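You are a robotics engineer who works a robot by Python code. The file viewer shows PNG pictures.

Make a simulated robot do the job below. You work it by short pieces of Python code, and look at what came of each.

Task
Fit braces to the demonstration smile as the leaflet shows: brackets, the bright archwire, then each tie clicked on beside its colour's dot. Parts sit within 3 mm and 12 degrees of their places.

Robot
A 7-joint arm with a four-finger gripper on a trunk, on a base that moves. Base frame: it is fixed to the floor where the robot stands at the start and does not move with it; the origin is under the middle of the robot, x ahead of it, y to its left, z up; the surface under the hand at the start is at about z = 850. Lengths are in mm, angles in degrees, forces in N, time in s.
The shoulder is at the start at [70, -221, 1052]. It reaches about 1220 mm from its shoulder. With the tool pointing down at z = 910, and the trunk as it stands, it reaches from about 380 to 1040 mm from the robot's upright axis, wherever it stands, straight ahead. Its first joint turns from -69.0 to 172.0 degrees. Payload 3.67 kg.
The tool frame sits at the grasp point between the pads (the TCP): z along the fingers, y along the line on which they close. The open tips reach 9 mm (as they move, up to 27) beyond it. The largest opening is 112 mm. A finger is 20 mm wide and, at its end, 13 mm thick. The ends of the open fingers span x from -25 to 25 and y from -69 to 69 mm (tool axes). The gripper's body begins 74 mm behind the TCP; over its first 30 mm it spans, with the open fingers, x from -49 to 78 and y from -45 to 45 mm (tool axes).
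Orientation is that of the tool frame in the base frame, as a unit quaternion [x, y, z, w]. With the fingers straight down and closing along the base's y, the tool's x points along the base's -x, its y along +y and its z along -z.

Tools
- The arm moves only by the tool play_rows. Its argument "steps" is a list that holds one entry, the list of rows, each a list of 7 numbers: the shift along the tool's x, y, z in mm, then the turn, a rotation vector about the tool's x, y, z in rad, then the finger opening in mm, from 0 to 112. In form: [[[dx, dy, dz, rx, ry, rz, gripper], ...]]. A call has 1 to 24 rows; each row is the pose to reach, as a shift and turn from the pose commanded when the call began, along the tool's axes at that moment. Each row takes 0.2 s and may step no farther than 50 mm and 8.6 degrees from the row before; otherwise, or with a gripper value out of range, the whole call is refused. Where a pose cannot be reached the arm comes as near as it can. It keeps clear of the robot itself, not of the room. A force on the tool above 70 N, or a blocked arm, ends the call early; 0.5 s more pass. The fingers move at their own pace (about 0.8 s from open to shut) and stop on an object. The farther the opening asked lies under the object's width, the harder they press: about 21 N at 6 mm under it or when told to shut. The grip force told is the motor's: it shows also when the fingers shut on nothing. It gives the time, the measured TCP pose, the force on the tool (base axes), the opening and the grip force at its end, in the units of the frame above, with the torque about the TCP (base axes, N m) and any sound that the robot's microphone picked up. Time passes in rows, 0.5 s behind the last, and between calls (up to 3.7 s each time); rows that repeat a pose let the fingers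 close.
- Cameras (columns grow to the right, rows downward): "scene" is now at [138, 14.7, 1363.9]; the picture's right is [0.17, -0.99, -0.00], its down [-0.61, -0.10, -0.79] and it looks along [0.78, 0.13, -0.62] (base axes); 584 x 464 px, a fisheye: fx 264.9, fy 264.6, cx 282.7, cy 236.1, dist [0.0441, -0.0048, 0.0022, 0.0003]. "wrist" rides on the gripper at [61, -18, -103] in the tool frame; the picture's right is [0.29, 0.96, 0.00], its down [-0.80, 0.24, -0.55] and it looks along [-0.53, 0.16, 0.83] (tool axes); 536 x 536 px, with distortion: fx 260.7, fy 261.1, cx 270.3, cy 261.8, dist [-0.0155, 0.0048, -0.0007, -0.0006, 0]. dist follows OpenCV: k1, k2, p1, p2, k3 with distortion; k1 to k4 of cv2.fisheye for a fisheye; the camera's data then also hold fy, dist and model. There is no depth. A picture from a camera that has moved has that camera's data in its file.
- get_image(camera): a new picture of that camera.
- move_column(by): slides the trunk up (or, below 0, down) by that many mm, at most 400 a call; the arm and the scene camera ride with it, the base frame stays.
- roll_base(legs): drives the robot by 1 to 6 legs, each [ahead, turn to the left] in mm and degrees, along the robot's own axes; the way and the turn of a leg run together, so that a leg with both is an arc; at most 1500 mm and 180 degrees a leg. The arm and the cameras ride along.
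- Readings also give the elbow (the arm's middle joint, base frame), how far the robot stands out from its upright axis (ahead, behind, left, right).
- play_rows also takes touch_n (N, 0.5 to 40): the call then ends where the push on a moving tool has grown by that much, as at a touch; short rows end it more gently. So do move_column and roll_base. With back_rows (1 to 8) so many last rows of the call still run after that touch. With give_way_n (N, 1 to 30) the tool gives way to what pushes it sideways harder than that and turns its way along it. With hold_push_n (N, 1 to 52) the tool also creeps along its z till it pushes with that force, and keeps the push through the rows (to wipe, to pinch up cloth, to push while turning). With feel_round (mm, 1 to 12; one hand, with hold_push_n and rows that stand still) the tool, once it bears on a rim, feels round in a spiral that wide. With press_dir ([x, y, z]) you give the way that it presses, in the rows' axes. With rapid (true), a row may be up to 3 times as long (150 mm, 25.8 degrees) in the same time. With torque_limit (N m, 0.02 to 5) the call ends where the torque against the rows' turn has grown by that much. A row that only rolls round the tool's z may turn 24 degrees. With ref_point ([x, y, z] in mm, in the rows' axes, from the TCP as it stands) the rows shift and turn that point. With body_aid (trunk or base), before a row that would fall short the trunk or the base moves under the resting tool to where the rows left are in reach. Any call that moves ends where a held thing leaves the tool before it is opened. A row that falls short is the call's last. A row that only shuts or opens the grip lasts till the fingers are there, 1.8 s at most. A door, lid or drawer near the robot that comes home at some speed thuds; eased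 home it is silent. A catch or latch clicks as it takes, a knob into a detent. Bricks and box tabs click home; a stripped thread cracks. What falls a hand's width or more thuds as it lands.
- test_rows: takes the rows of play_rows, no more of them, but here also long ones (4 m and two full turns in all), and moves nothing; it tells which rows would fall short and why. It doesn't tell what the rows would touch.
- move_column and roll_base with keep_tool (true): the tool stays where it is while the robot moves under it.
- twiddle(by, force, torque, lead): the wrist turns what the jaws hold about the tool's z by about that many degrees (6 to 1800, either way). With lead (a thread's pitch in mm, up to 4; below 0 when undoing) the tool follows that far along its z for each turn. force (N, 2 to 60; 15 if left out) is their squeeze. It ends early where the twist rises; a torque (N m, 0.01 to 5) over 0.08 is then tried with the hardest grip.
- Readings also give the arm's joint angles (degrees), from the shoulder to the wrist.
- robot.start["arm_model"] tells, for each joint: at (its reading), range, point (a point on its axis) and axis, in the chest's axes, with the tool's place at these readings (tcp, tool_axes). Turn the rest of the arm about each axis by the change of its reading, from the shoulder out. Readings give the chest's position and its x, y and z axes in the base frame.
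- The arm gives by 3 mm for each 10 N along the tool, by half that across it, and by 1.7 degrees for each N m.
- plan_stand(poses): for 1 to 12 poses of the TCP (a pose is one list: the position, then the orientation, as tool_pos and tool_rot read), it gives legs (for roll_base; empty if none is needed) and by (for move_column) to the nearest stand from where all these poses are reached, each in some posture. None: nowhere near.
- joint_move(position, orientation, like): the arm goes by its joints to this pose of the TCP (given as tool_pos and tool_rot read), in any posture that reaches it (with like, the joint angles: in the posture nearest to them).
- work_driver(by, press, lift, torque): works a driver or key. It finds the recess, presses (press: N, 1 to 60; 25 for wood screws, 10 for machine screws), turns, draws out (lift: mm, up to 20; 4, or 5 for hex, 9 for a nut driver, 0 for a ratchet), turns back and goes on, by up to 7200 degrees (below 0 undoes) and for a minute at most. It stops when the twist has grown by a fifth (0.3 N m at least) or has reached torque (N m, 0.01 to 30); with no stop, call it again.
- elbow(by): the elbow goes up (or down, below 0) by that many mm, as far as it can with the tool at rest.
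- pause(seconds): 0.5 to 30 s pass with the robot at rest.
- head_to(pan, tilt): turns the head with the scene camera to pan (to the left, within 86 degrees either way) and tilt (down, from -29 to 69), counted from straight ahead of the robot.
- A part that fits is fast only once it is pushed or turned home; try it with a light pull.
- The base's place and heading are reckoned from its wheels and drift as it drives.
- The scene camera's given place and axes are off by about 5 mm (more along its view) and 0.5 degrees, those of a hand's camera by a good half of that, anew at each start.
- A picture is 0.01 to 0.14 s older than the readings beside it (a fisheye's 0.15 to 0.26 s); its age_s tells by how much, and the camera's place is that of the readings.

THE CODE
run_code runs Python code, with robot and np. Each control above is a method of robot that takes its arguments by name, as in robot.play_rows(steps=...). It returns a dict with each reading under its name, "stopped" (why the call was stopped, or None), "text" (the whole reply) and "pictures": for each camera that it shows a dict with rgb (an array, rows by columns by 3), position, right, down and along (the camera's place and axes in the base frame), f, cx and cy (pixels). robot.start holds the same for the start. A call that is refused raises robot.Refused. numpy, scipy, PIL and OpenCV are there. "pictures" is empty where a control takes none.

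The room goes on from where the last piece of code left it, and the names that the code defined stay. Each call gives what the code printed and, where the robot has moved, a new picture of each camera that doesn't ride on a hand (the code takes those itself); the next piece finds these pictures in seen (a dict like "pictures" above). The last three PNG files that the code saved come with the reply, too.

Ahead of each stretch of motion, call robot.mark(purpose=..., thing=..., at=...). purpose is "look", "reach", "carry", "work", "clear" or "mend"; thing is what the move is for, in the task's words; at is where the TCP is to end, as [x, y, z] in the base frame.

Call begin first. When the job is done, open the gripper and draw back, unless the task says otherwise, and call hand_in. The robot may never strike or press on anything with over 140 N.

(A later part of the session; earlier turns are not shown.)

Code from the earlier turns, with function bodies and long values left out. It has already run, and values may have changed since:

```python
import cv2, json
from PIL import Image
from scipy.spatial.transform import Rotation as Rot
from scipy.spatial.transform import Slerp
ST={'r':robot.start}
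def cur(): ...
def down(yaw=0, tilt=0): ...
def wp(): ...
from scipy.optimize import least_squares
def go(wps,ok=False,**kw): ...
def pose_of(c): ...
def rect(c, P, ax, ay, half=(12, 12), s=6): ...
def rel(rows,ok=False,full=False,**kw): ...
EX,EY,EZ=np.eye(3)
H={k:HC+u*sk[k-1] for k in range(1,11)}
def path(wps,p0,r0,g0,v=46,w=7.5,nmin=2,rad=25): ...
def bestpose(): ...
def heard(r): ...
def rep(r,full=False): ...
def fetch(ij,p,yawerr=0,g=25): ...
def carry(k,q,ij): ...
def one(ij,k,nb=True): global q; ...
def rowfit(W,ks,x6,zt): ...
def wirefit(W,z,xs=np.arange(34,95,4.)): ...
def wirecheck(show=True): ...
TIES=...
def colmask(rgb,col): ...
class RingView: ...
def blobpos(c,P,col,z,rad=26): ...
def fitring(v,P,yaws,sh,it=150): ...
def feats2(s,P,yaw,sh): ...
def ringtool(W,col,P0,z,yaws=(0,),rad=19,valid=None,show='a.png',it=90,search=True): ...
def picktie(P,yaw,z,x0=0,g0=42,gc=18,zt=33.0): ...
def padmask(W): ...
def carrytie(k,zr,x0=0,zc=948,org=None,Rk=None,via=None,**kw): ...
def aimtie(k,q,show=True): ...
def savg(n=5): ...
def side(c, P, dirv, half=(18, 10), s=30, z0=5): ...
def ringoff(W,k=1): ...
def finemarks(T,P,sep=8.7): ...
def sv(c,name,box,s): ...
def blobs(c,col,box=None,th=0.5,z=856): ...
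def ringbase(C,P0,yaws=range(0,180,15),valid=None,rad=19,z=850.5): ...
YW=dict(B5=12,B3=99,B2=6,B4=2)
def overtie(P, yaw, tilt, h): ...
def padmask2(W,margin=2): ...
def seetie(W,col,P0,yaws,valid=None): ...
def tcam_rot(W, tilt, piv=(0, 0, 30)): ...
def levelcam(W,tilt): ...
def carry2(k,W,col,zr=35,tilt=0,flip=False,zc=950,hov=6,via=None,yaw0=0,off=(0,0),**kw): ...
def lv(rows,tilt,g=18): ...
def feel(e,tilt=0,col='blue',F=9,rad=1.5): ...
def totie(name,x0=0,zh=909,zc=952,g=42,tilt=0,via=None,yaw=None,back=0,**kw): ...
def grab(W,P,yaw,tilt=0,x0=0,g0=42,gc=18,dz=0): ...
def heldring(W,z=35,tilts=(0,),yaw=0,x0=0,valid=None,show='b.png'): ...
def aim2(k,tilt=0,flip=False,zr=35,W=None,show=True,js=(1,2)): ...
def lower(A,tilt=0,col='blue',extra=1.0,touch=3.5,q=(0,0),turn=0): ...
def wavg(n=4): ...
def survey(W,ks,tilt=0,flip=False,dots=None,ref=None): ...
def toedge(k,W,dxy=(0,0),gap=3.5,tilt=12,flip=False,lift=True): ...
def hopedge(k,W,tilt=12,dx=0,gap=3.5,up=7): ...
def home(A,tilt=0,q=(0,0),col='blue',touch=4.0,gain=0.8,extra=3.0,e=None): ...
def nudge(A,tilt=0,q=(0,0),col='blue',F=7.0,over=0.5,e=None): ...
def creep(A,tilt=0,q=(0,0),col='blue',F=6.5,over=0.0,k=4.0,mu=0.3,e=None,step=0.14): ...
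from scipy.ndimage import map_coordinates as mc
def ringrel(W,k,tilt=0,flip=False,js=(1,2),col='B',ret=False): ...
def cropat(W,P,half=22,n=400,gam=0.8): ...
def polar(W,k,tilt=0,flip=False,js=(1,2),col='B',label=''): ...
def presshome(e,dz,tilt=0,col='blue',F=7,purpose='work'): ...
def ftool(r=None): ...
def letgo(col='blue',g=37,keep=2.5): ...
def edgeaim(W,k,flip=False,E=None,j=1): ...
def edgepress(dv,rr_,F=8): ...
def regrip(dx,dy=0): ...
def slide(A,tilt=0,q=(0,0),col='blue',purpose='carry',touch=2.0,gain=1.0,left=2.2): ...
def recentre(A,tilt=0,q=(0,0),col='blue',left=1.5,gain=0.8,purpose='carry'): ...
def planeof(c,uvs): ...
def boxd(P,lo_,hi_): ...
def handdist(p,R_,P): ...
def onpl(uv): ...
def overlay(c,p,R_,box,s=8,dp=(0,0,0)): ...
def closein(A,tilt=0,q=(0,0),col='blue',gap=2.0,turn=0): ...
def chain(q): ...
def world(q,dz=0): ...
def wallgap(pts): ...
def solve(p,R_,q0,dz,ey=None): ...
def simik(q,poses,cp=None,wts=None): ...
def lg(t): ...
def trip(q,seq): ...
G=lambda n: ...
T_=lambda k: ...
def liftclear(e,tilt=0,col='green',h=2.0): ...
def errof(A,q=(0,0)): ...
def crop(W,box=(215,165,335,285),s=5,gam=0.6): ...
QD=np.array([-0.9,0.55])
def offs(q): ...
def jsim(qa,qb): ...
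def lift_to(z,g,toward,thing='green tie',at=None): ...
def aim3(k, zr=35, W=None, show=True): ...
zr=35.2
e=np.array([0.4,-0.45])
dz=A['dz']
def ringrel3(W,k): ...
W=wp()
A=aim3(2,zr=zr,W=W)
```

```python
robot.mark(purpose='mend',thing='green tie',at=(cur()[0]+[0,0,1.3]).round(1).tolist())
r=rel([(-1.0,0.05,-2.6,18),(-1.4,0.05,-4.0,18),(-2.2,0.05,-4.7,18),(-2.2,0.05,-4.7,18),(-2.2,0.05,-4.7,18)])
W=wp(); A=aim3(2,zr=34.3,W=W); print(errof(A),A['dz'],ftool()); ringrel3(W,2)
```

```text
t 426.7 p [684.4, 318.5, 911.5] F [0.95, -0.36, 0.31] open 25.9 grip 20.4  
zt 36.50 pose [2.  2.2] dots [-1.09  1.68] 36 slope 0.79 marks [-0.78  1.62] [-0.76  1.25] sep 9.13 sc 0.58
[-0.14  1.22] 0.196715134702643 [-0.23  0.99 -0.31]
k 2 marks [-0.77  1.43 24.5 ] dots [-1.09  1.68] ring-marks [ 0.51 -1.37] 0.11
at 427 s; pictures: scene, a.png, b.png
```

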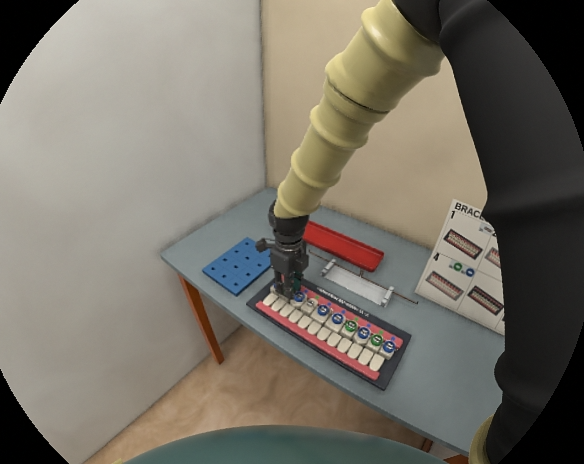

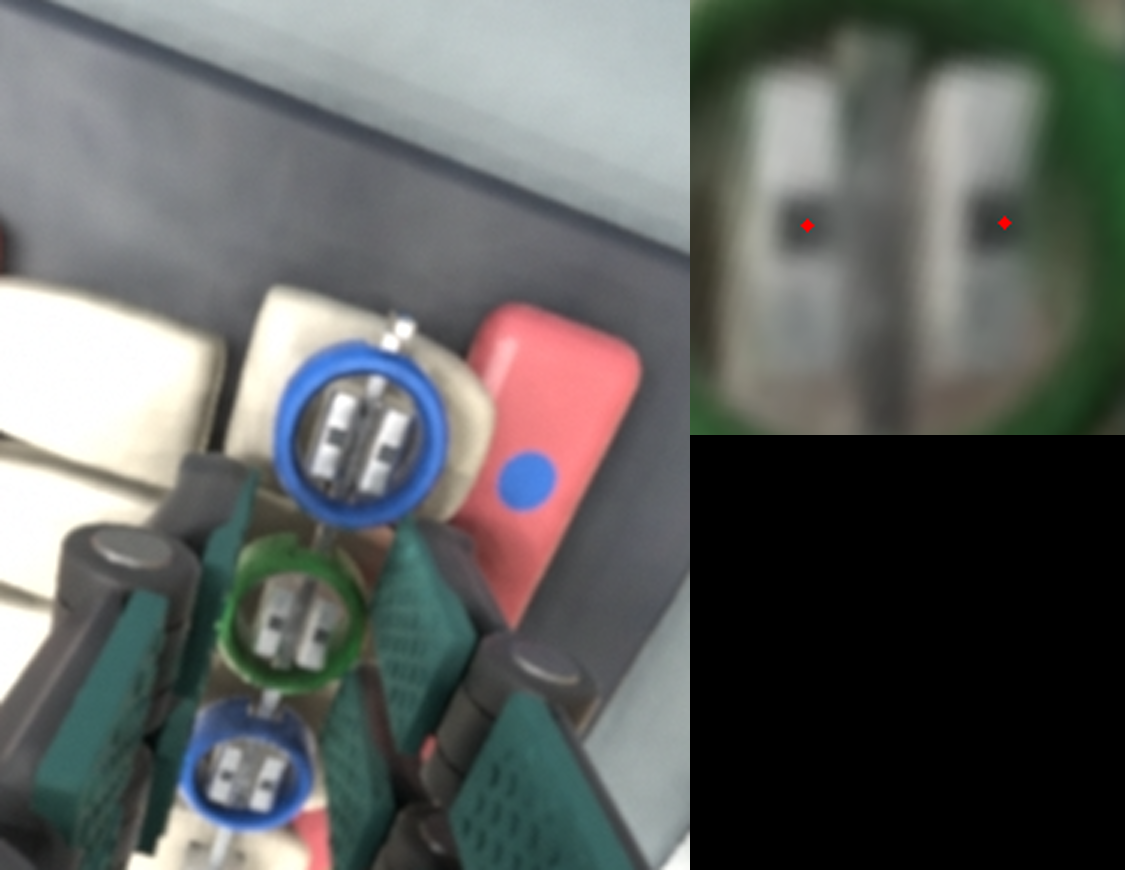

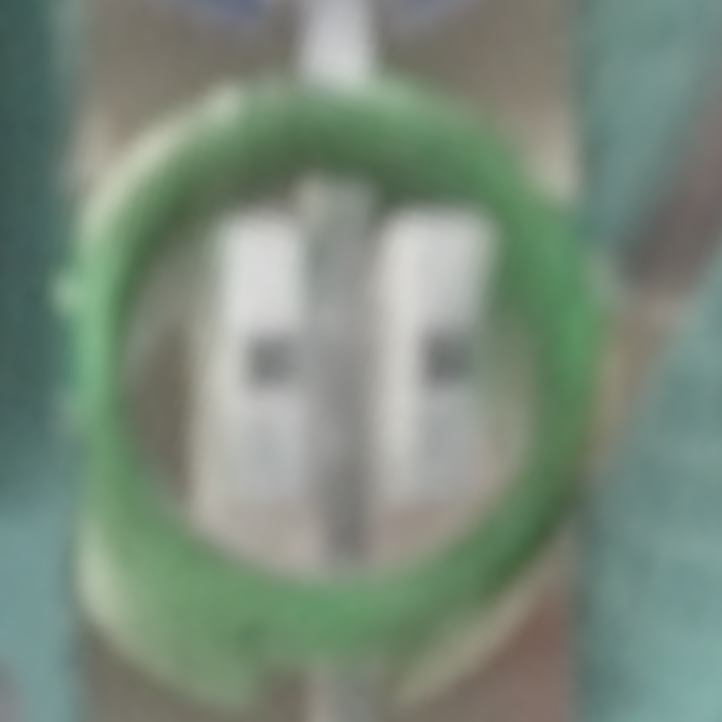

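```python
robot.mark(purpose='work',thing='green tie',at=(cur()[0]-[0,0,0.5]).round(1).tolist())
r=rel([(-0.6,0.05,z,18) for z in (-0.3,0.8,2.2,3.7,3.7,3.7)])
W=wp(); A=aim3(2,zr=34.3,W=W); print(errof(A),A['dz'],ftool()); ringrel3(W,2)
```

```text
t 428.0 p [685.4, 315.5, 910.7] F [1.68, 0.87, 8.07] open 25.9 grip 20.4  
zt 35.77 pose [3.6 1. ] dots [0.03 0.46] 36 slope 0.69 marks [0.59 0.52] [0.55 0.19] sep 8.88 sc 0.64
[1.13 0.11] -0.5269417799227512 [ 1.1   1.58 -8.06]
k 2 marks [ 0.57  0.36 23.77] dots [0.03 0.46] ring-marks [-0.59 -0.56] 0.09
at 428 s; pictures: scene, a.png, b.png
```

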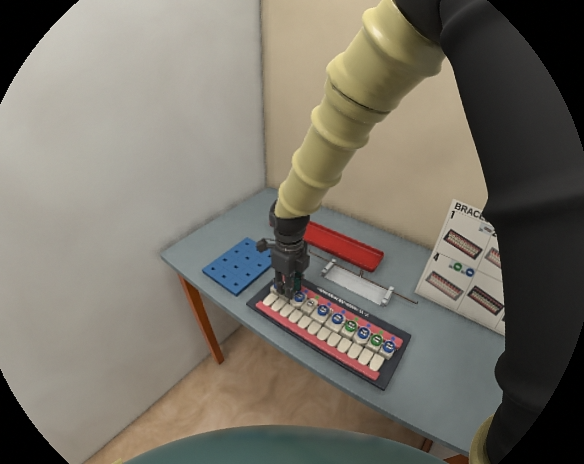

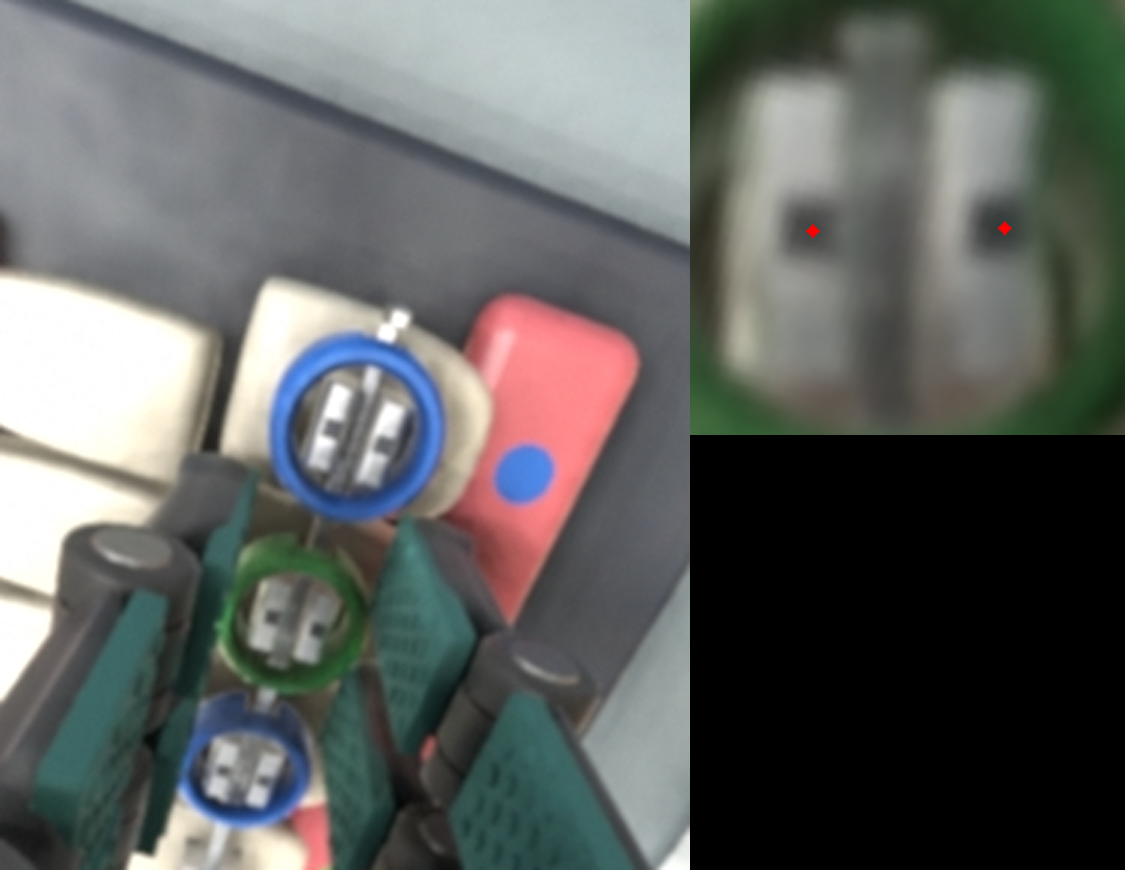

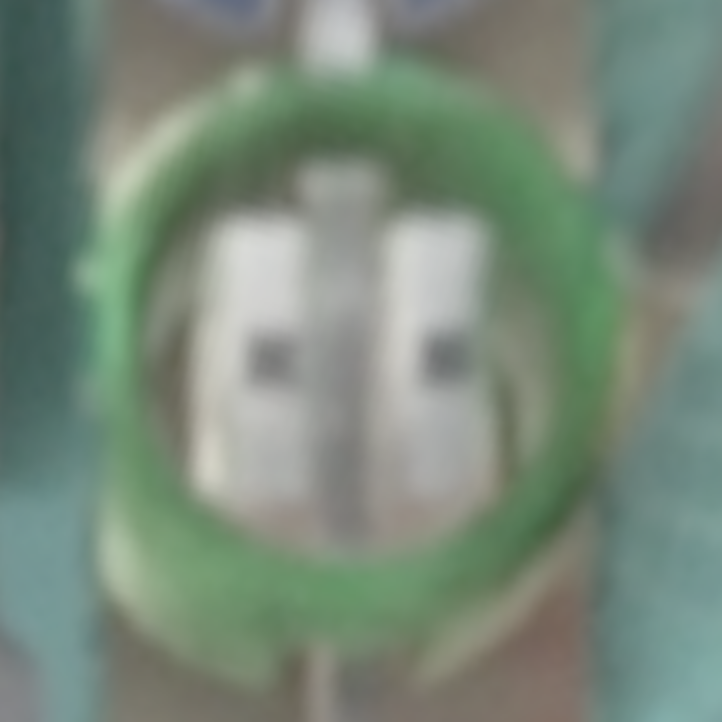

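```python
robot.mark(purpose='work',thing='green tie',at=cur()[0].round(1).tolist())
r=rel([(1.1,0.6,0,18)]*2,ok=True,hold_push_n=9,feel_round=1.2)
print(r['stopped'])
W=wp(); A=aim3(2,zr=34.3,W=W); print(errof(A),A['dz'],ftool()); ringrel3(W,2)
```

```text
t 431.1 p [685.1, 317.8, 911.7] F [0.98, 0.44, 7.83] open 25.9 grip 20.0 STOP stopped in row 2: it sank and bears again, or is {'the tool went since the first touch': [0.2, 0.7, 0.2], 'heard': 'pop, snap'}
stopped in row 2: it sank and bears again, or is held from two sides; the commanded pose is now the measured one
zt 36.69 pose [1.8 0.5] dots [-0.84  0.64] 36 slope 0.70 marks [-0.53  0.64] [-0.5   0.19] sep 9.25 sc 0.58
[0.12 0.19] 0.3927994218967825 [ 0.6   0.94 -7.82]
k 2 marks [-0.51  0.42 24.69] dots [-0.84  0.64] ring-marks [ 0.19 -0.48] 0.14
at 431 s; pictures: scene, a.png, b.png
```

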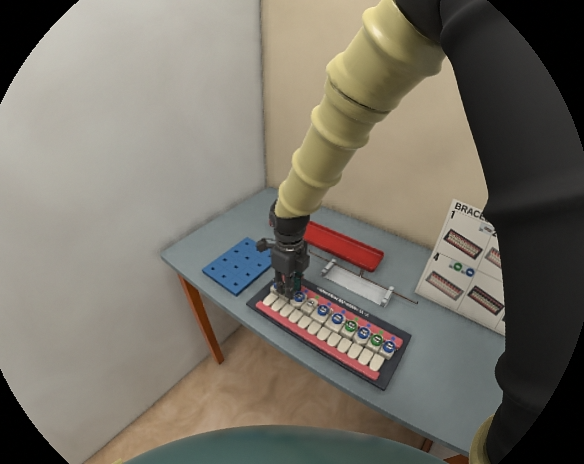

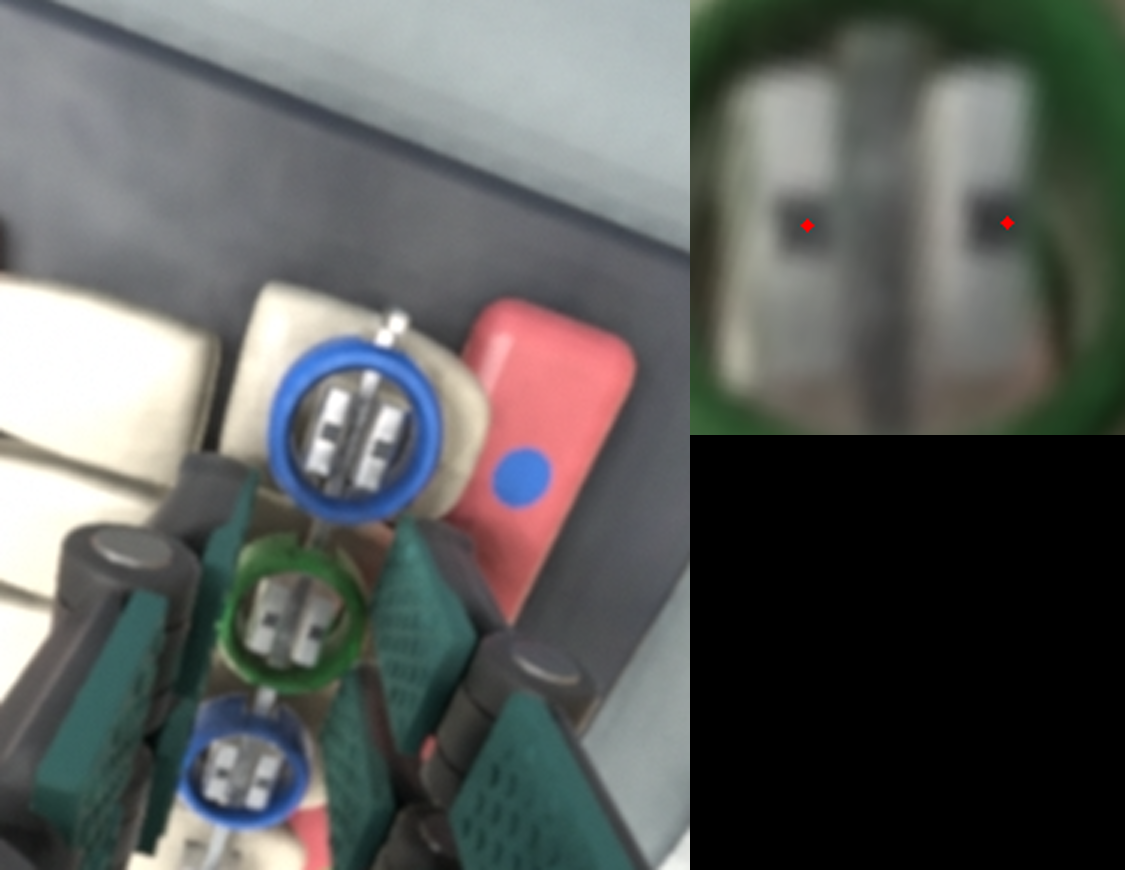

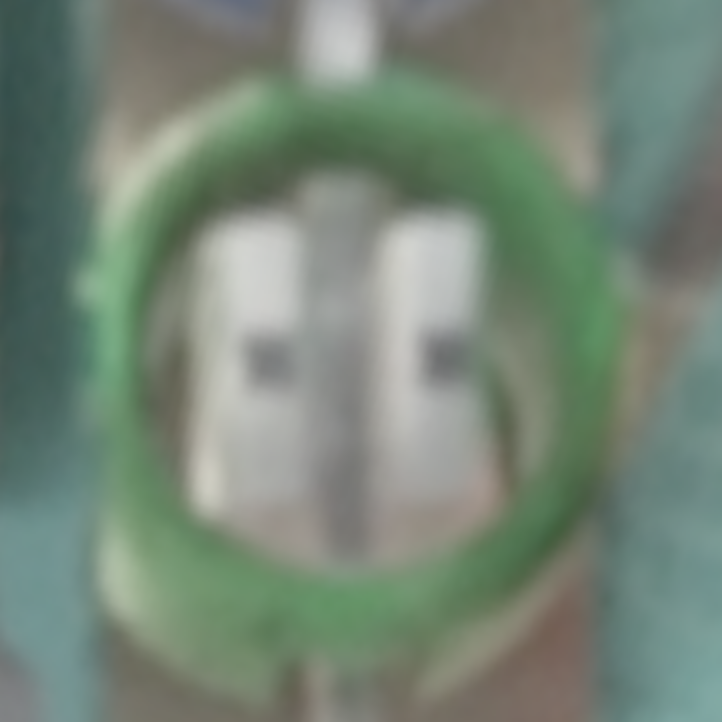

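```python
robot.mark(purpose='clear',thing='green tie',at=(cur()[0]+[0,0,12]).round(1).tolist())
r=rel([(0,0,0,37)])
assert 'heard' not in r, r['heard']
W=wp()
r=toedge(2,W,(-0.8,-1.2),3.5,12,True); print(r['elbow'],r['joint angles'])
W=wp(); dv,rr_=edgeaim(W,2,True)
```

```text
t 431.6 p [685.5, 317.0, 912.4] F [0.56, 0.76, 0.57] open 37.4 grip 0.1  
t 434.2 p [696.8, 301.5, 924.3] F [-1.0, 0.5, 0.9] open 15.9 grip 0.1  
[544.8, 88.5, 1514.2] [143.6, -13.8, 27.7, 108.0, -17.5, -45.4, 162.9]
offsets [-0.45 -2.84  0.  ] [-0.66 -3.28  0.  ] edge->bracket (base) [ 1.36 -3.48 -3.05]
at 434 s; pictures: scene, a.png
```

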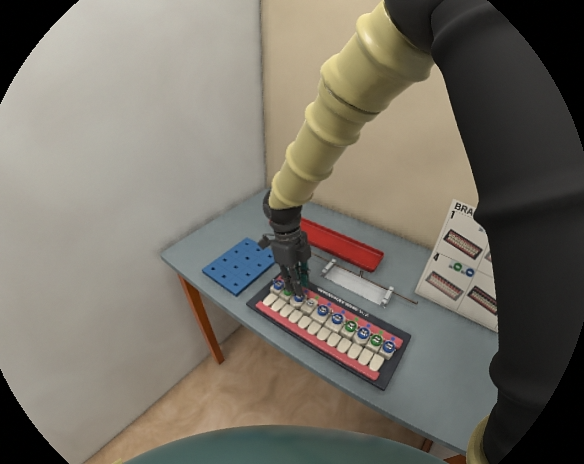

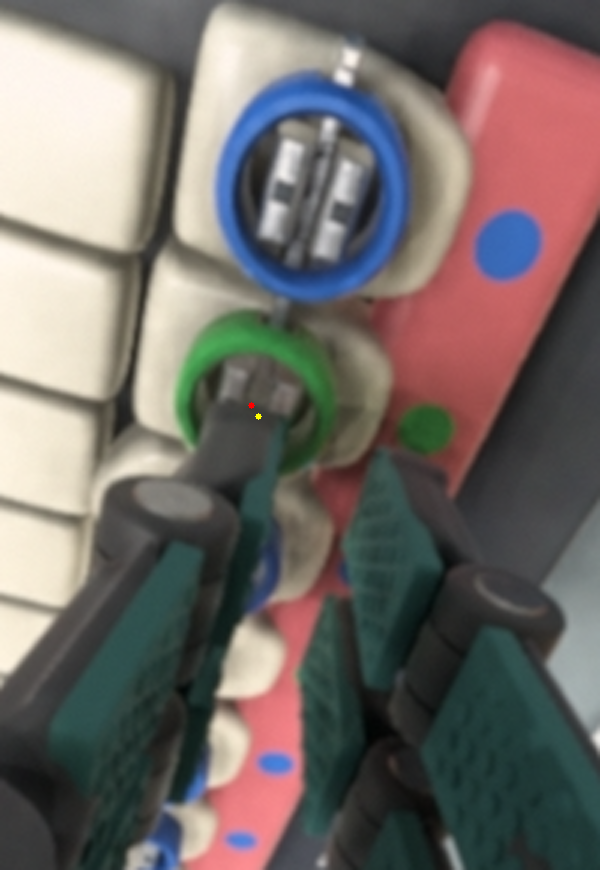

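```python
r=edgepress(dv*np.array([0.9,0.9,1]),rr_,F=8)
print(r['stopped'])
W=wp(); dv,rr_=edgeaim(W,2,True)
```

```text
t 436.5 p [699.4, 295.6, 920.0] F [-0.5, -0.4, 2.9] open 15.9 grip 0.2 STOP stopped in row 9: the force on the tool changed  {'heard': 'snap'}
stopped in row 9: the force on the tool changed by as much as was asked; the commanded pose now lies on the row's line, as far along as the tool got
offsets [ 0.32 -3.2   0.  ] [-0.07 -3.64  0.  ] edge->bracket (base) [-0.51  0.73  0.91]
at 436 s; pictures: scene, a.png
```

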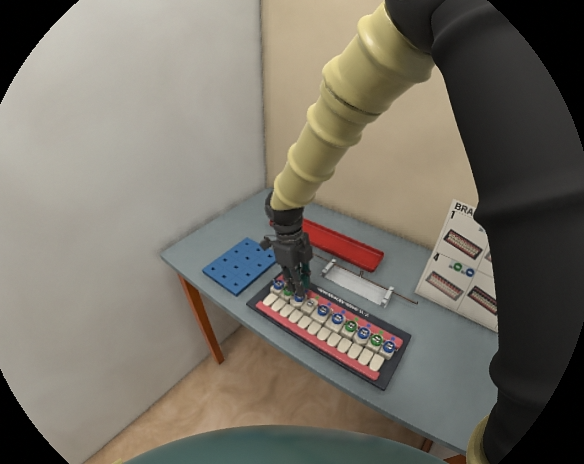

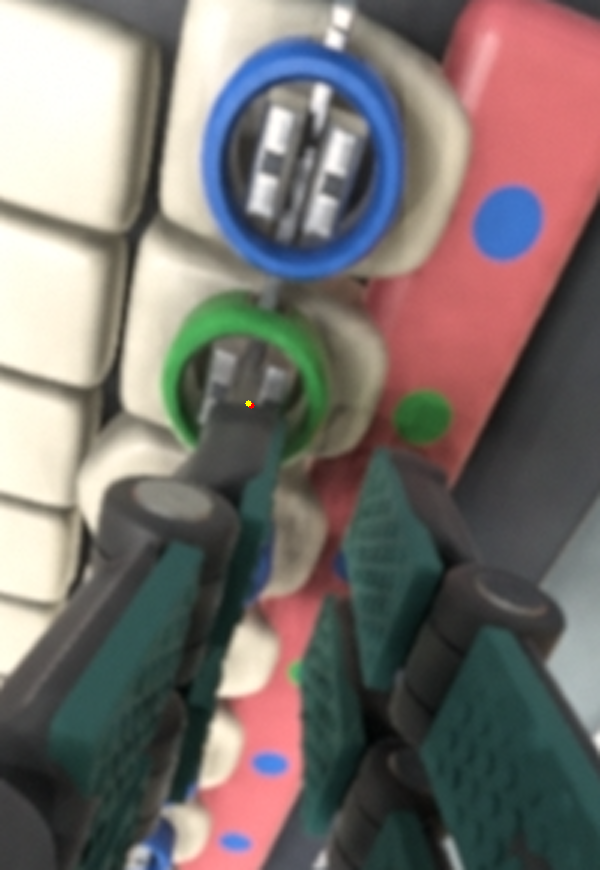

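```python
r=ST['r']; q=np.array(r['joint angles']); CP=np.array(r['chest position']); CH=Rot.from_matrix(np.array(r['chest axes']).T)
S=savg(4); print(blobs(S,'G',box=(480,340,540,390)))
# obstacles as point clouds
leaf=np.array([[902+(841-902)*u+h*0.25,-25+(-444+25)*u,848+h] for u in np.linspace(0,1,30) for h in np.linspace(0,260,14)])
wall=np.array([[x,-428-0.12*(x-440),z] for x in np.linspace(500,900,30) for z in np.linspace(850,1300,30)])
low=np.array([[668,187,905],[693,372,893],[642,0,893]]+[[*H[k][:2],888] for k in H]+[[x,y,900] for x in (800,830,860,890) for y in np.linspace(-30,400,20)])
p0,R_0=world(q)[1:]
for zs in (955,975):
  qa=simik(q,path([(np.r_[p0[:2]+[0,-5],zs],R_0,0)],p0,R_0,0))[-1][0]
  for ey in (10,-20):
    tg=np.r_[TIES['G4'],918.0]; Rk=down(YW['G4']); qb=solve(tg,Rk,qa,0,ey)
    ps=[world(qa+(qb-qa)*s) for s in np.linspace(0,1,31)]
    print(zs,ey,qb.round(),'elbow',ps[-1][0][3].round(),'leaf',round(min(handdist(x[1],x[2],leaf).min() for x in ps)),'wall',round(min(handdist(x[1],x[2],wall).min() for x in ps)),'low',round(min(handdist(x[1],x[2],low).min() for x in ps)),'elbow gap',round(min(x[0][3][1]+428+0.12*(x[0][3][0]-440) for x in ps)))
    print('   ',[x[1].round().tolist() for x in ps[::5]])
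```

```text
[]
955 10 [159.  22. -41. 128.  -3. -23.  46.] elbow [ 550. -287. 1568.] leaf 11 wall 43 low 31 elbow gap 154
    [[699.0, 291.0, 955.0], [779.0, 188.0, 970.0], [832.0, 71.0, 979.0], [854.0, -50.0, 980.0], [848.0, -169.0, 969.0], [813.0, -278.0, 948.0], [754.0, -370.0, 918.0]]
955 -20 [157.  19. -42. 128.   7. -23.  37.] elbow [ 563. -260. 1568.] leaf 12 wall 43 low 28 elbow gap 183
    [[699.0, 291.0, 955.0], [775.0, 189.0, 964.0], [825.0, 76.0, 970.0], [848.0, -43.0, 969.0], [844.0, -162.0, 960.0], [811.0, -273.0, 942.0], [754.0, -370.0, 918.0]]
975 10 [159.  22. -41. 128.  -3. -23.  46.] elbow [ 550. -287. 1568.] leaf 12 wall 43 low 48 elbow gap 154
    [[699.0, 291.0, 975.0], [778.0, 188.0, 986.0], [830.0, 73.0, 991.0], [853.0, -48.0, 987.0], [847.0, -167.0, 973.0], [813.0, -277.0, 950.0], [754.0, -370.0, 918.0]]
975 -20 [157.  19. -42. 128.   7. -23.  37.] elbow [ 563. -260. 1568.] leaf 13 wall 43 low 42 elbow gap 183
    [[699.0, 291.0, 975.0], [774.0, 190.0, 980.0], [824.0, 78.0, 981.0], [847.0, -41.0, 976.0], [843.0, -160.0, 964.0], [811.0, -271.0, 944.0], [754.0, -370.0, 918.0]]
at 436 s; pictures: none, as the robot has not moved
```

```python
print(blobs(S,'G'))
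mid=np.array([690.0,-60,956]); Rm=down(-84,0)
wps=[(p0+[0,0,22],R_0,16),(p0+[0,-18,36],Slerp([0,1],Rot.concatenate([R_0,Rm]))(0.1),24),(mid,Rm,42)]
pth=path(wps,p0,R_0,16); o=simik(q,pth); qa=o[-1][0]
print(len(pth),'mid',qa.round(),o[-1][1][3].round(),'low',round(min(handdist(a[0],a[1],low).min() for a in pth[3:])))
for ey in (10,-10):
    tg=np.r_[TIES['G4'],918.0]; Rk=down(YW['G4']); qb=solve(tg,Rk,qa,0,ey)
    ps=[world(qa+(qb-qa)*s) for s in np.linspace(0,1,31)]
    print(ey,qb.round(),'elbow',ps[-1][0][3].round(),'leaf',round(min(handdist(x[1],x[2],leaf).min() for x in ps)),'wall',round(min(handdist(x[1],x[2],wall).min() for x in ps)),'low',round(min(handdist(x[1],x[2],low).min() for x in ps)),'elbow gap',round(min(x[0][3][1]+428+0.12*(x[0][3][0]-440) for x in ps)))
    print('   ',[x[1].round().tolist() for x in ps[::5]])
go(wps,test=True)
```

```text
[(array([349.5, 329. ]), 9, array([671.7, 122.9, 856. ])), (array([375. , 342.5]), 12, array([663. ,  48.3, 856. ]))]
12 mid [162.  18.   1. 140. -41. -27. 137.] [ 525. -238. 1593.] low 19
10 [159.  22. -41. 128.  -3. -23.  46.] elbow [ 550. -287. 1568.] leaf 58 wall 43 low 51 elbow gap 154
    [[690.0, -60.0, 956.0], [710.0, -101.0, 946.0], [727.0, -147.0, 938.0], [741.0, -197.0, 930.0], [750.0, -251.0, 923.0], [755.0, -309.0, 919.0], [754.0, -370.0, 918.0]]
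-10 [158.  20. -42. 128.   3. -23.  40.] elbow [ 559. -269. 1568.] leaf 58 wall 43 low 51 elbow gap 173
    [[690.0, -60.0, 956.0], [708.0, -101.0, 945.0], [724.0, -146.0, 935.0], [738.0, -196.0, 927.0], [747.0, -250.0, 920.0], [753.0, -308.0, 917.0], [754.0, -370.0, 918.0]]
12 every row is in reach
at 436 s; pictures: scene
```

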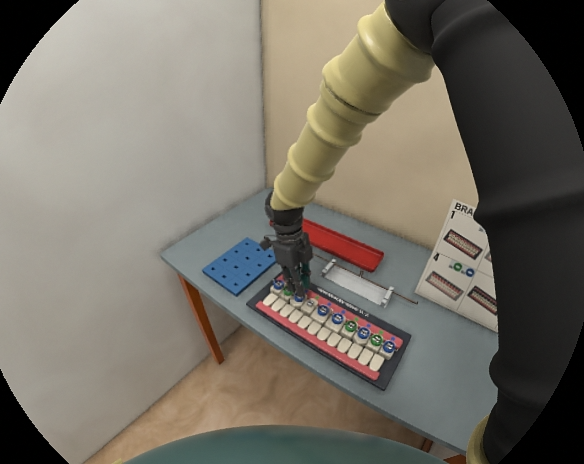

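```python
robot.mark(purpose='reach',thing='green tie',at=[*TIES['G4'],883.4])
p,r_=bestpose(); mid=np.array([688.0,-30,957]); Rm=down(-85,0)
r=go([(p+[0,0,22],r_,16),(p+[0,-18,37],Slerp([0,1],Rot.concatenate([r_,Rm]))(0.1),24),(mid,Rm,42)],org=(p,r_))
assert not heard(r), heard(r)
q=np.array(r['joint angles']); CP=np.array(r['chest position']); CH=Rot.from_matrix(np.array(r['chest axes']).T); print(r['elbow'],q)
tg=np.r_[TIES['G4'],916.0]+[-2,2,0]; Rk=down(YW['G4']); qb=solve(tg,Rk,q,0,0)
ps=[world(q+(qb-q)*s) for s in np.linspace(0,1,31)]
lf=min(handdist(x[1],x[2],leaf).min() for x in ps); wl=min(handdist(x[1],x[2],wall).min() for x in ps); eg=min(x[0][3][1]+428+0.12*(x[0][3][0]-440) for x in ps)
print(qb.round(),lf,wl,eg,min(x[1][2] for x in ps)); assert lf>40 and wl>35 and eg>140 and min(x[1][2] for x in ps)>910
r=robot.joint_move(position=tg.tolist(),orientation=Rk.as_quat().tolist(),like=qb.tolist()); rep(r); print(r['elbow'],r['joint angles'])
W=wavg(4); W['rgb']=np.clip(W['rgb'],0,255)
P,y_=seetie(W,'G',TIES['G4'],[YW['G4']+d for d in range(-90,90,15)],padmask2(W))
Image.fromarray(cv2.resize(W['rgb'].astype(np.uint8),None,fx=1.6,fy=1.6)).save('a.png')
```

```text
t 439.6 p [690.4, -31.3, 960.2] F [-0.5, 0.4, -0.8] open 41.7 grip 0.0  
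[526.1, -217.8, 1597.7] [161.   15.7   4.2 139.1 -37.5 -27.5 138.7]
[158.  21. -41. 128.  -0. -22.  43.] 59.8088243546084 45.34439411227244 163.8807094725801 915.9999715781262
t 442.8 p [751.0, -367.9, 916.4] F [-0.4, 0.8, -0.8] open 41.7 grip 0.0  
[556.9, -270.9, 1567.8] [158.0, 20.4, -41.6, 128.0, 1.4, -22.4, 41.8]
ring [ 749.16 -366.64  849.5 ] yaw -66.8 cost [71.6 62.2 59.7 62.7 77.1 68.6]
at 443 s; pictures: scene, b.png, a.png
```

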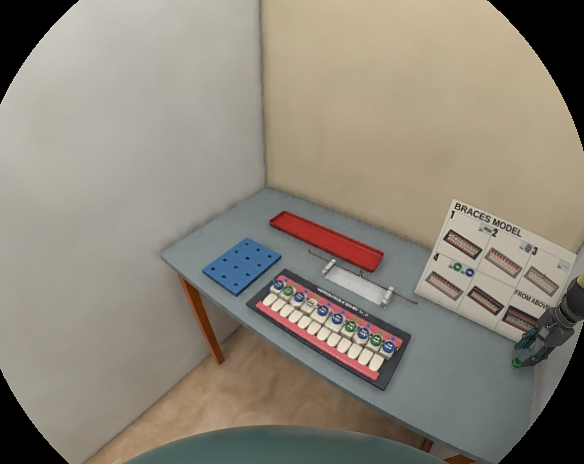

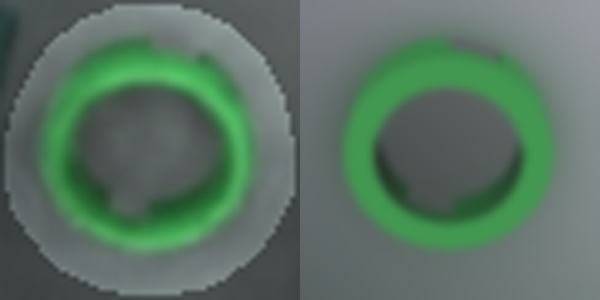

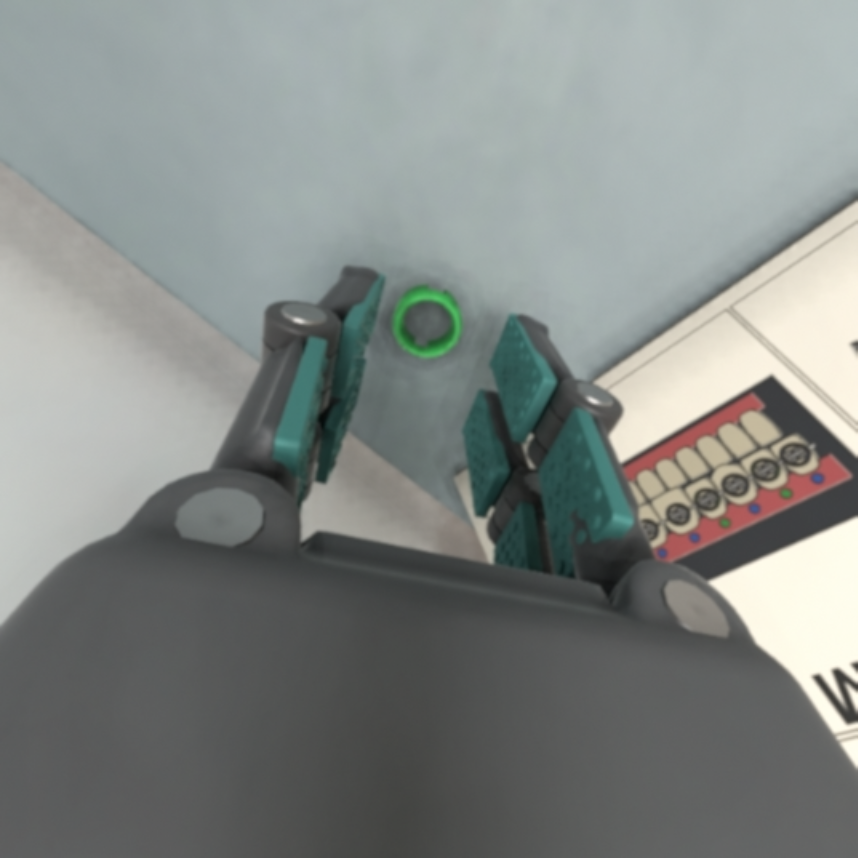

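```python
robot.mark(purpose='reach',thing='green tie',at=[float(P[0]),float(P[1]),883.6])
Wg=grab(W,P,-67.0,dz=-0.2)
print(pose_of(Wg)[0])
zr=pose_of(Wg)[0][2]-848.4
o=heldring(Wg,zr,(-4,0,4))
Image.fromarray(crop(Wg,(225,175,315,275),6)).save('a.png')
r=ST['r']; q=np.array(r['joint angles']); CP=np.array(r['chest position']); CH=Rot.from_matrix(np.array(r['chest axes']).T)
print(r['elbow']); trip(q,[T_(4)])
```

```text
shift [ 1.   -0.92 33.51] turn [ 0.01 -0.17 -0.88]
t 444.7 p [749.1, -367.9, 882.5] F [0.06, -0.05, 0.64] open 26.0 grip 20.3  
[ 748.69 -367.19  883.55]
-4 [-1.32  0.15 35.15] 0.6 62.0
0 [-1.21  0.2  35.15] 0.0 64.7
4 [-1.09  0.3  35.15] 0.2 75.1
[579.2, -284.2, 1546.6]
   t4 elbow [ 386.  188. 1513.] min gap elbow 161 max y 188 [156. -33.  11. 121.  46. -35. 104.] j1max 161
at 445 s; pictures: scene, b.png, a.png
```

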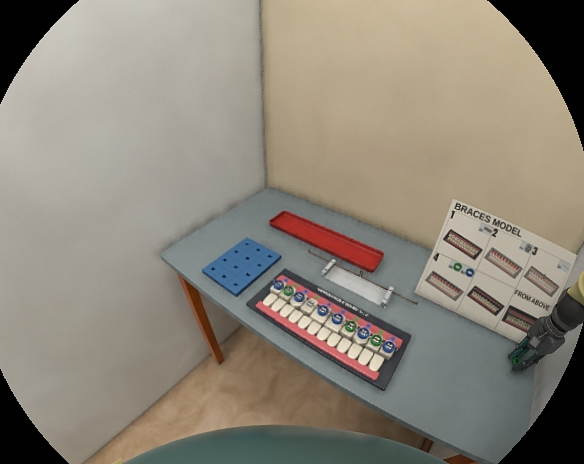

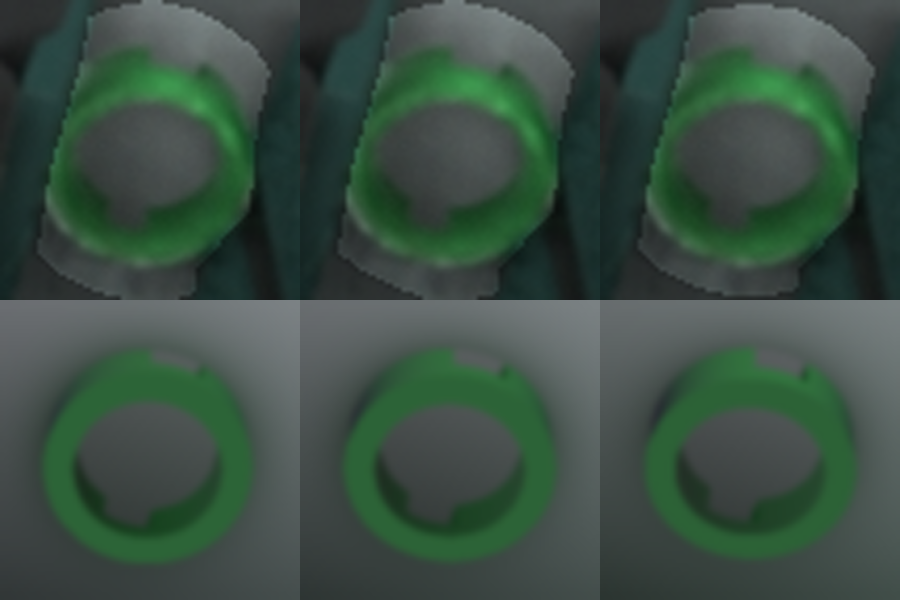

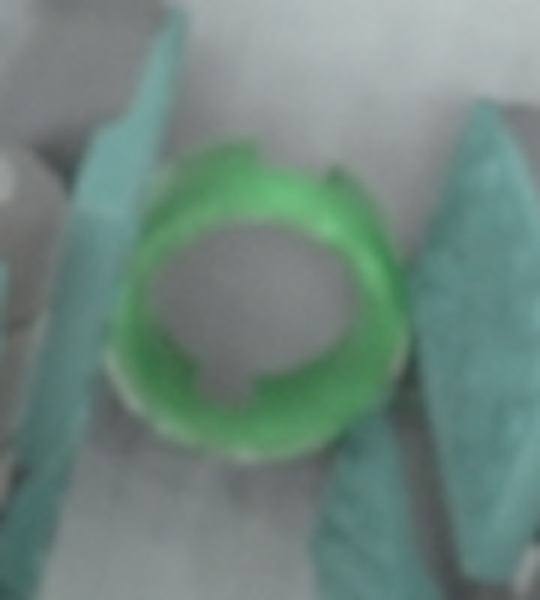

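```python
zr=34.4
r=carry2(4,Wg,'green',zr=zr,flip=True,hov=5.5,zc=953,off=(-1.8,-2.6),yaw0=0)
print(r['elbow'],r['joint angles'])
A=aim2(4,0,True,zr=zr); print(errof(A),A['dz'])
```

```text
t 449.3 p [675.9, 245.0, 927.4] F [-0.2, 0.3, -0.6] open 26.0 grip 20.2  
[500.2, 61.2, 1558.9] [151.1, -13.2, 22.1, 121.0, 0.9, -27.7, 143.2]
zt 52.44 vis 52.30 pose [2.  0.7] dots [ 0.02 -0.31] (36, 36) slope 0.48 marks [-0.04 -0.68] [-0.07 -0.46] sep 8.05 sc 0.55 tilt [0.   0.42]
[ 0.92 -0.86] 15.966555417451964
at 449 s; pictures: scene, a.png
```

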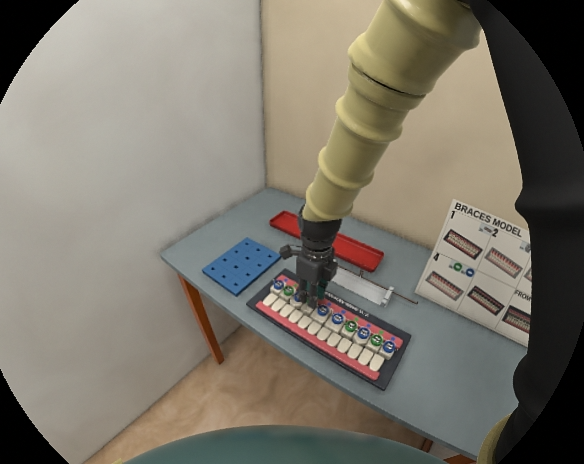

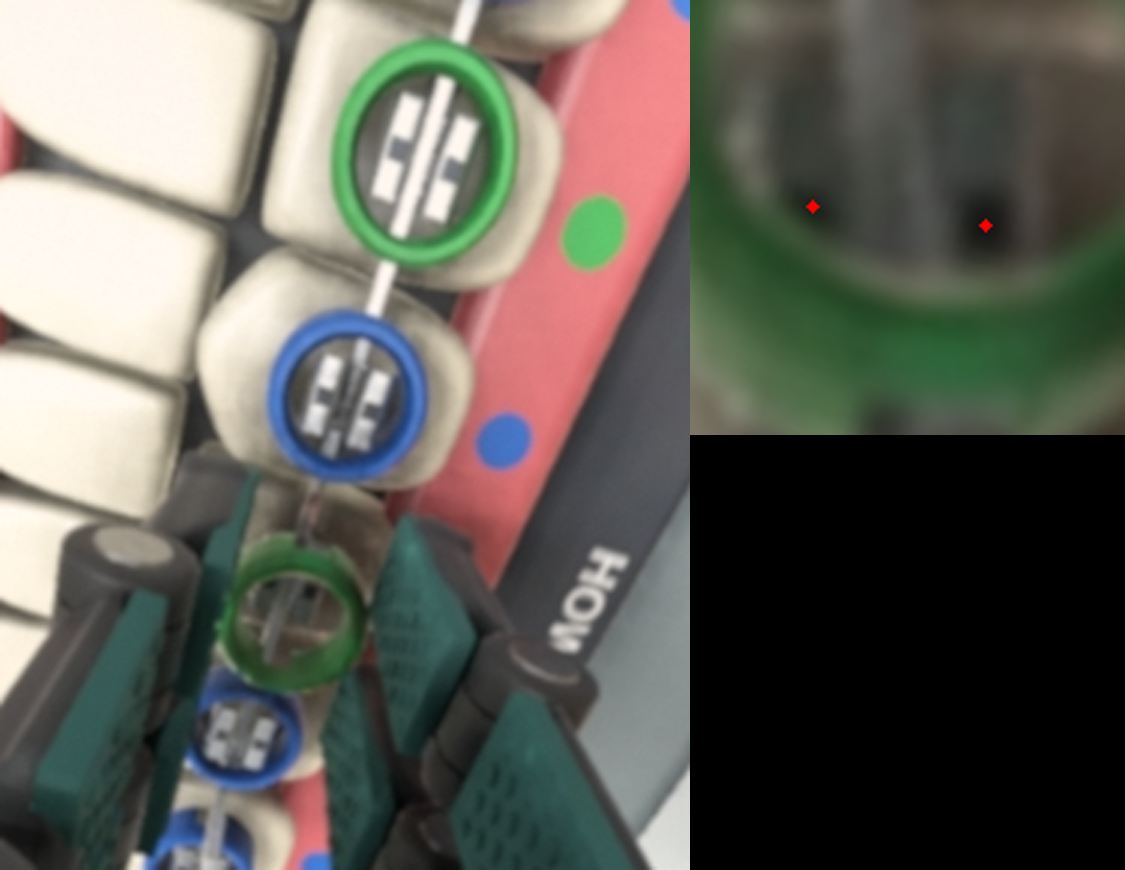

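```python
A2=dict(A); A2['dots']=QD+np.array([0.75,-0.72])
r=closein(A2,0,col='green',gap=1.8)
A=aim2(4,0,True,zr=zr); print(errof(A),A['dz'])
```

```text
closein [ 0.75 -0.72] 4.166555417451964
t 450.1 p [677.3, 245.9, 921.7] F [-1.1, -0.2, -1.2] open 26.0 grip 20.6  
zt 47.63 vis 46.65 pose [ 1.6 -0.3] dots [-0.61  0.27] (36, 36) slope 0.46 marks [-0.3  -0.41] [-0.3  -0.48] sep 8.88 sc 0.69 tilt [0.06 0.37]
[ 0.33 -0.48] 10.7384132371103
at 450 s; pictures: scene, a.png
```

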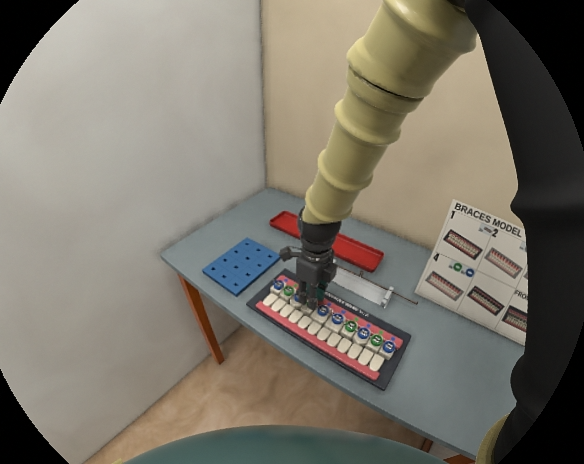

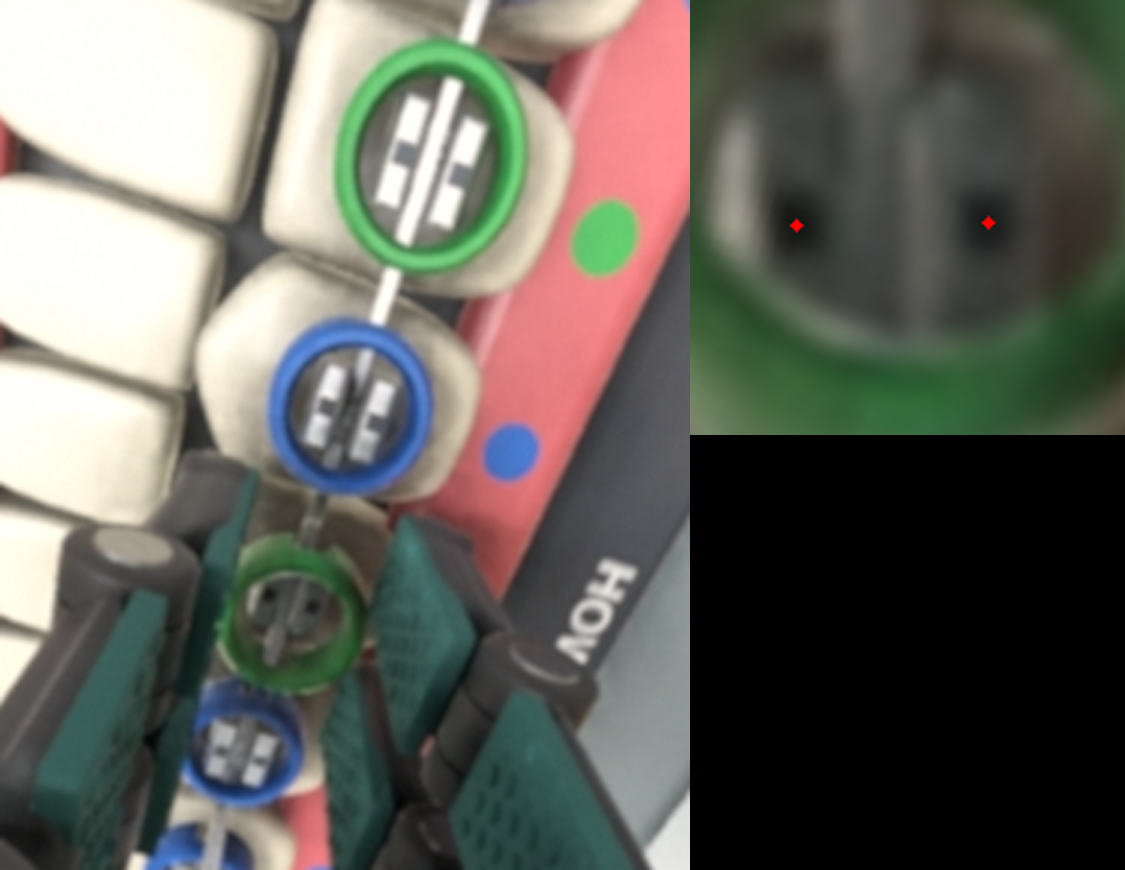

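```python
A['dz']=11.0
r=slide(A,0,col='green',gain=0.7,left=3.2,touch=3.0)
W=wp(); A=aim2(4,0,True,zr=zr,W=W); print(errof(A),A['dz'],ftool())
```

```text
e [ 0.23 -0.33] dz 11.0
t 452.1 p [675.2, 246.4, 914.6] F [-0.2, 0.1, 0.2] open 26.0 grip 20.5  
zt 39.88 vis 39.30 pose [1.2 1.1] dots [-1.2   0.81] (36, 36) slope 0.44 marks [-0.76  0.31] [-0.78  0.05] sep 9.00 sc 0.57 tilt [0.05 0.31]
[-0.17  0.09] 3.189684044721254 [ 0.07 -0.21 -0.2 ]
at 452 s; pictures: scene, a.png
```

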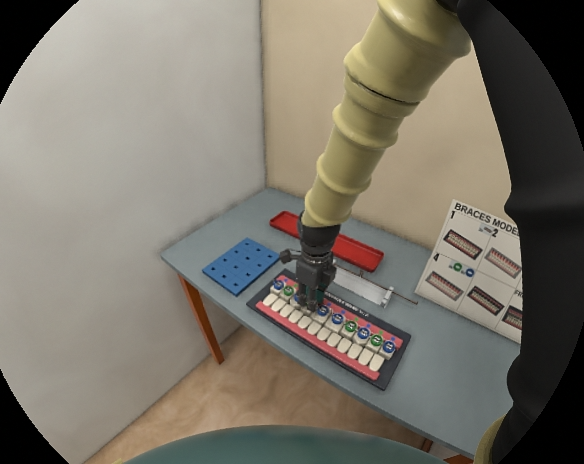

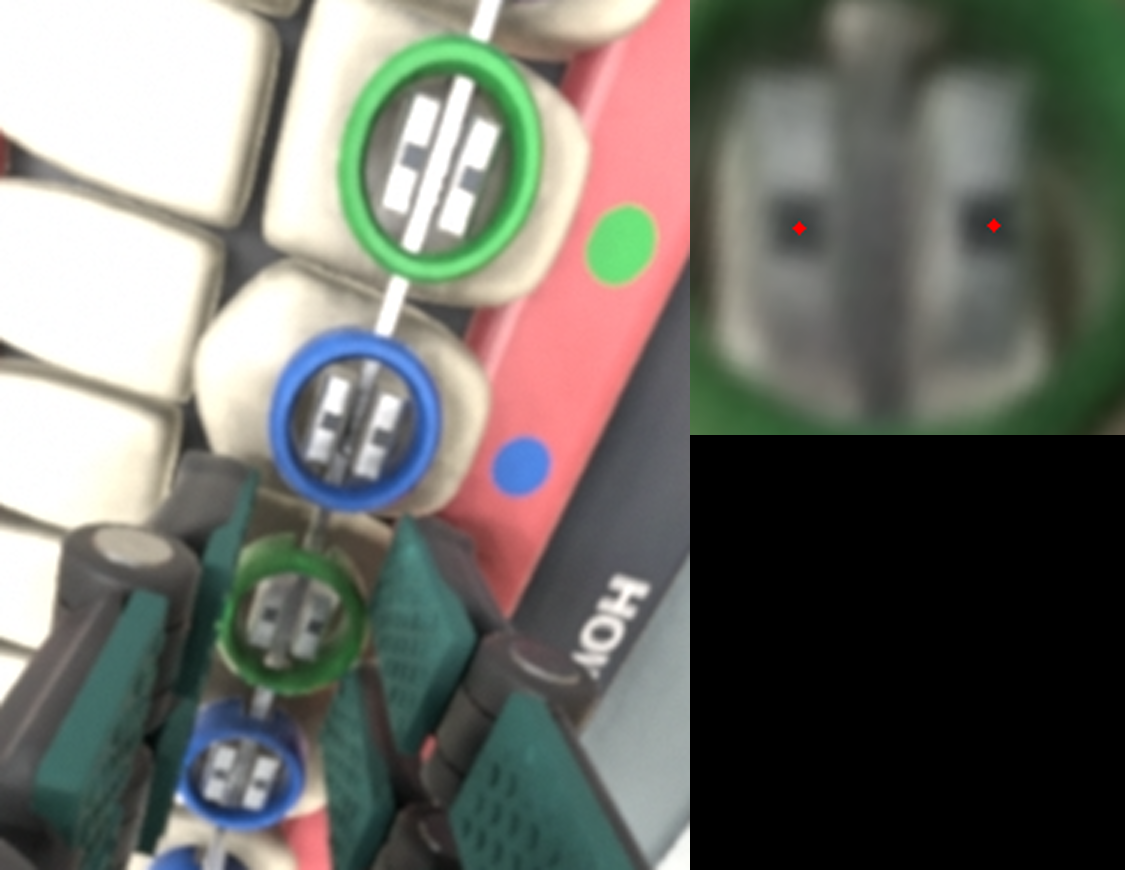

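```python
r=presshome((-1.4,0.0),3.3,0,col='green',F=10.5)
W=wp(); A=aim2(4,0,True,zr=zr,W=W); print(errof(A),A['dz'],ftool())
im=ringrel(W,4,0,True,col='G'); Image.fromarray(cv2.resize(im,None,fx=2,fy=2)).save('b.png')
```

```text
t 453.6 p [676.0, 246.3, 912.1] F [-0.23, 5.06, 13.09] open 26.0 grip 20.0  {'heard': 'snap'}
zt 36.79 vis 36.53 pose [0.7 0.9] dots [-1.31  0.66] (36, 36) slope 0.39 marks [-0.81  0.73] [-0.87  0.12] sep 9.62 sc 0.57 tilt [-0.26  0.13]
[-0.41  0.11] 0.26151658914927367 [  5.04  -0.93 -13.07]
k 4 open 26.0 marks [-0.84  0.42 24.66] dots [-1.31  0.66] ring-marks [ 0.43 -0.37] 0.13
at 454 s; pictures: scene, a.png, b.png
```

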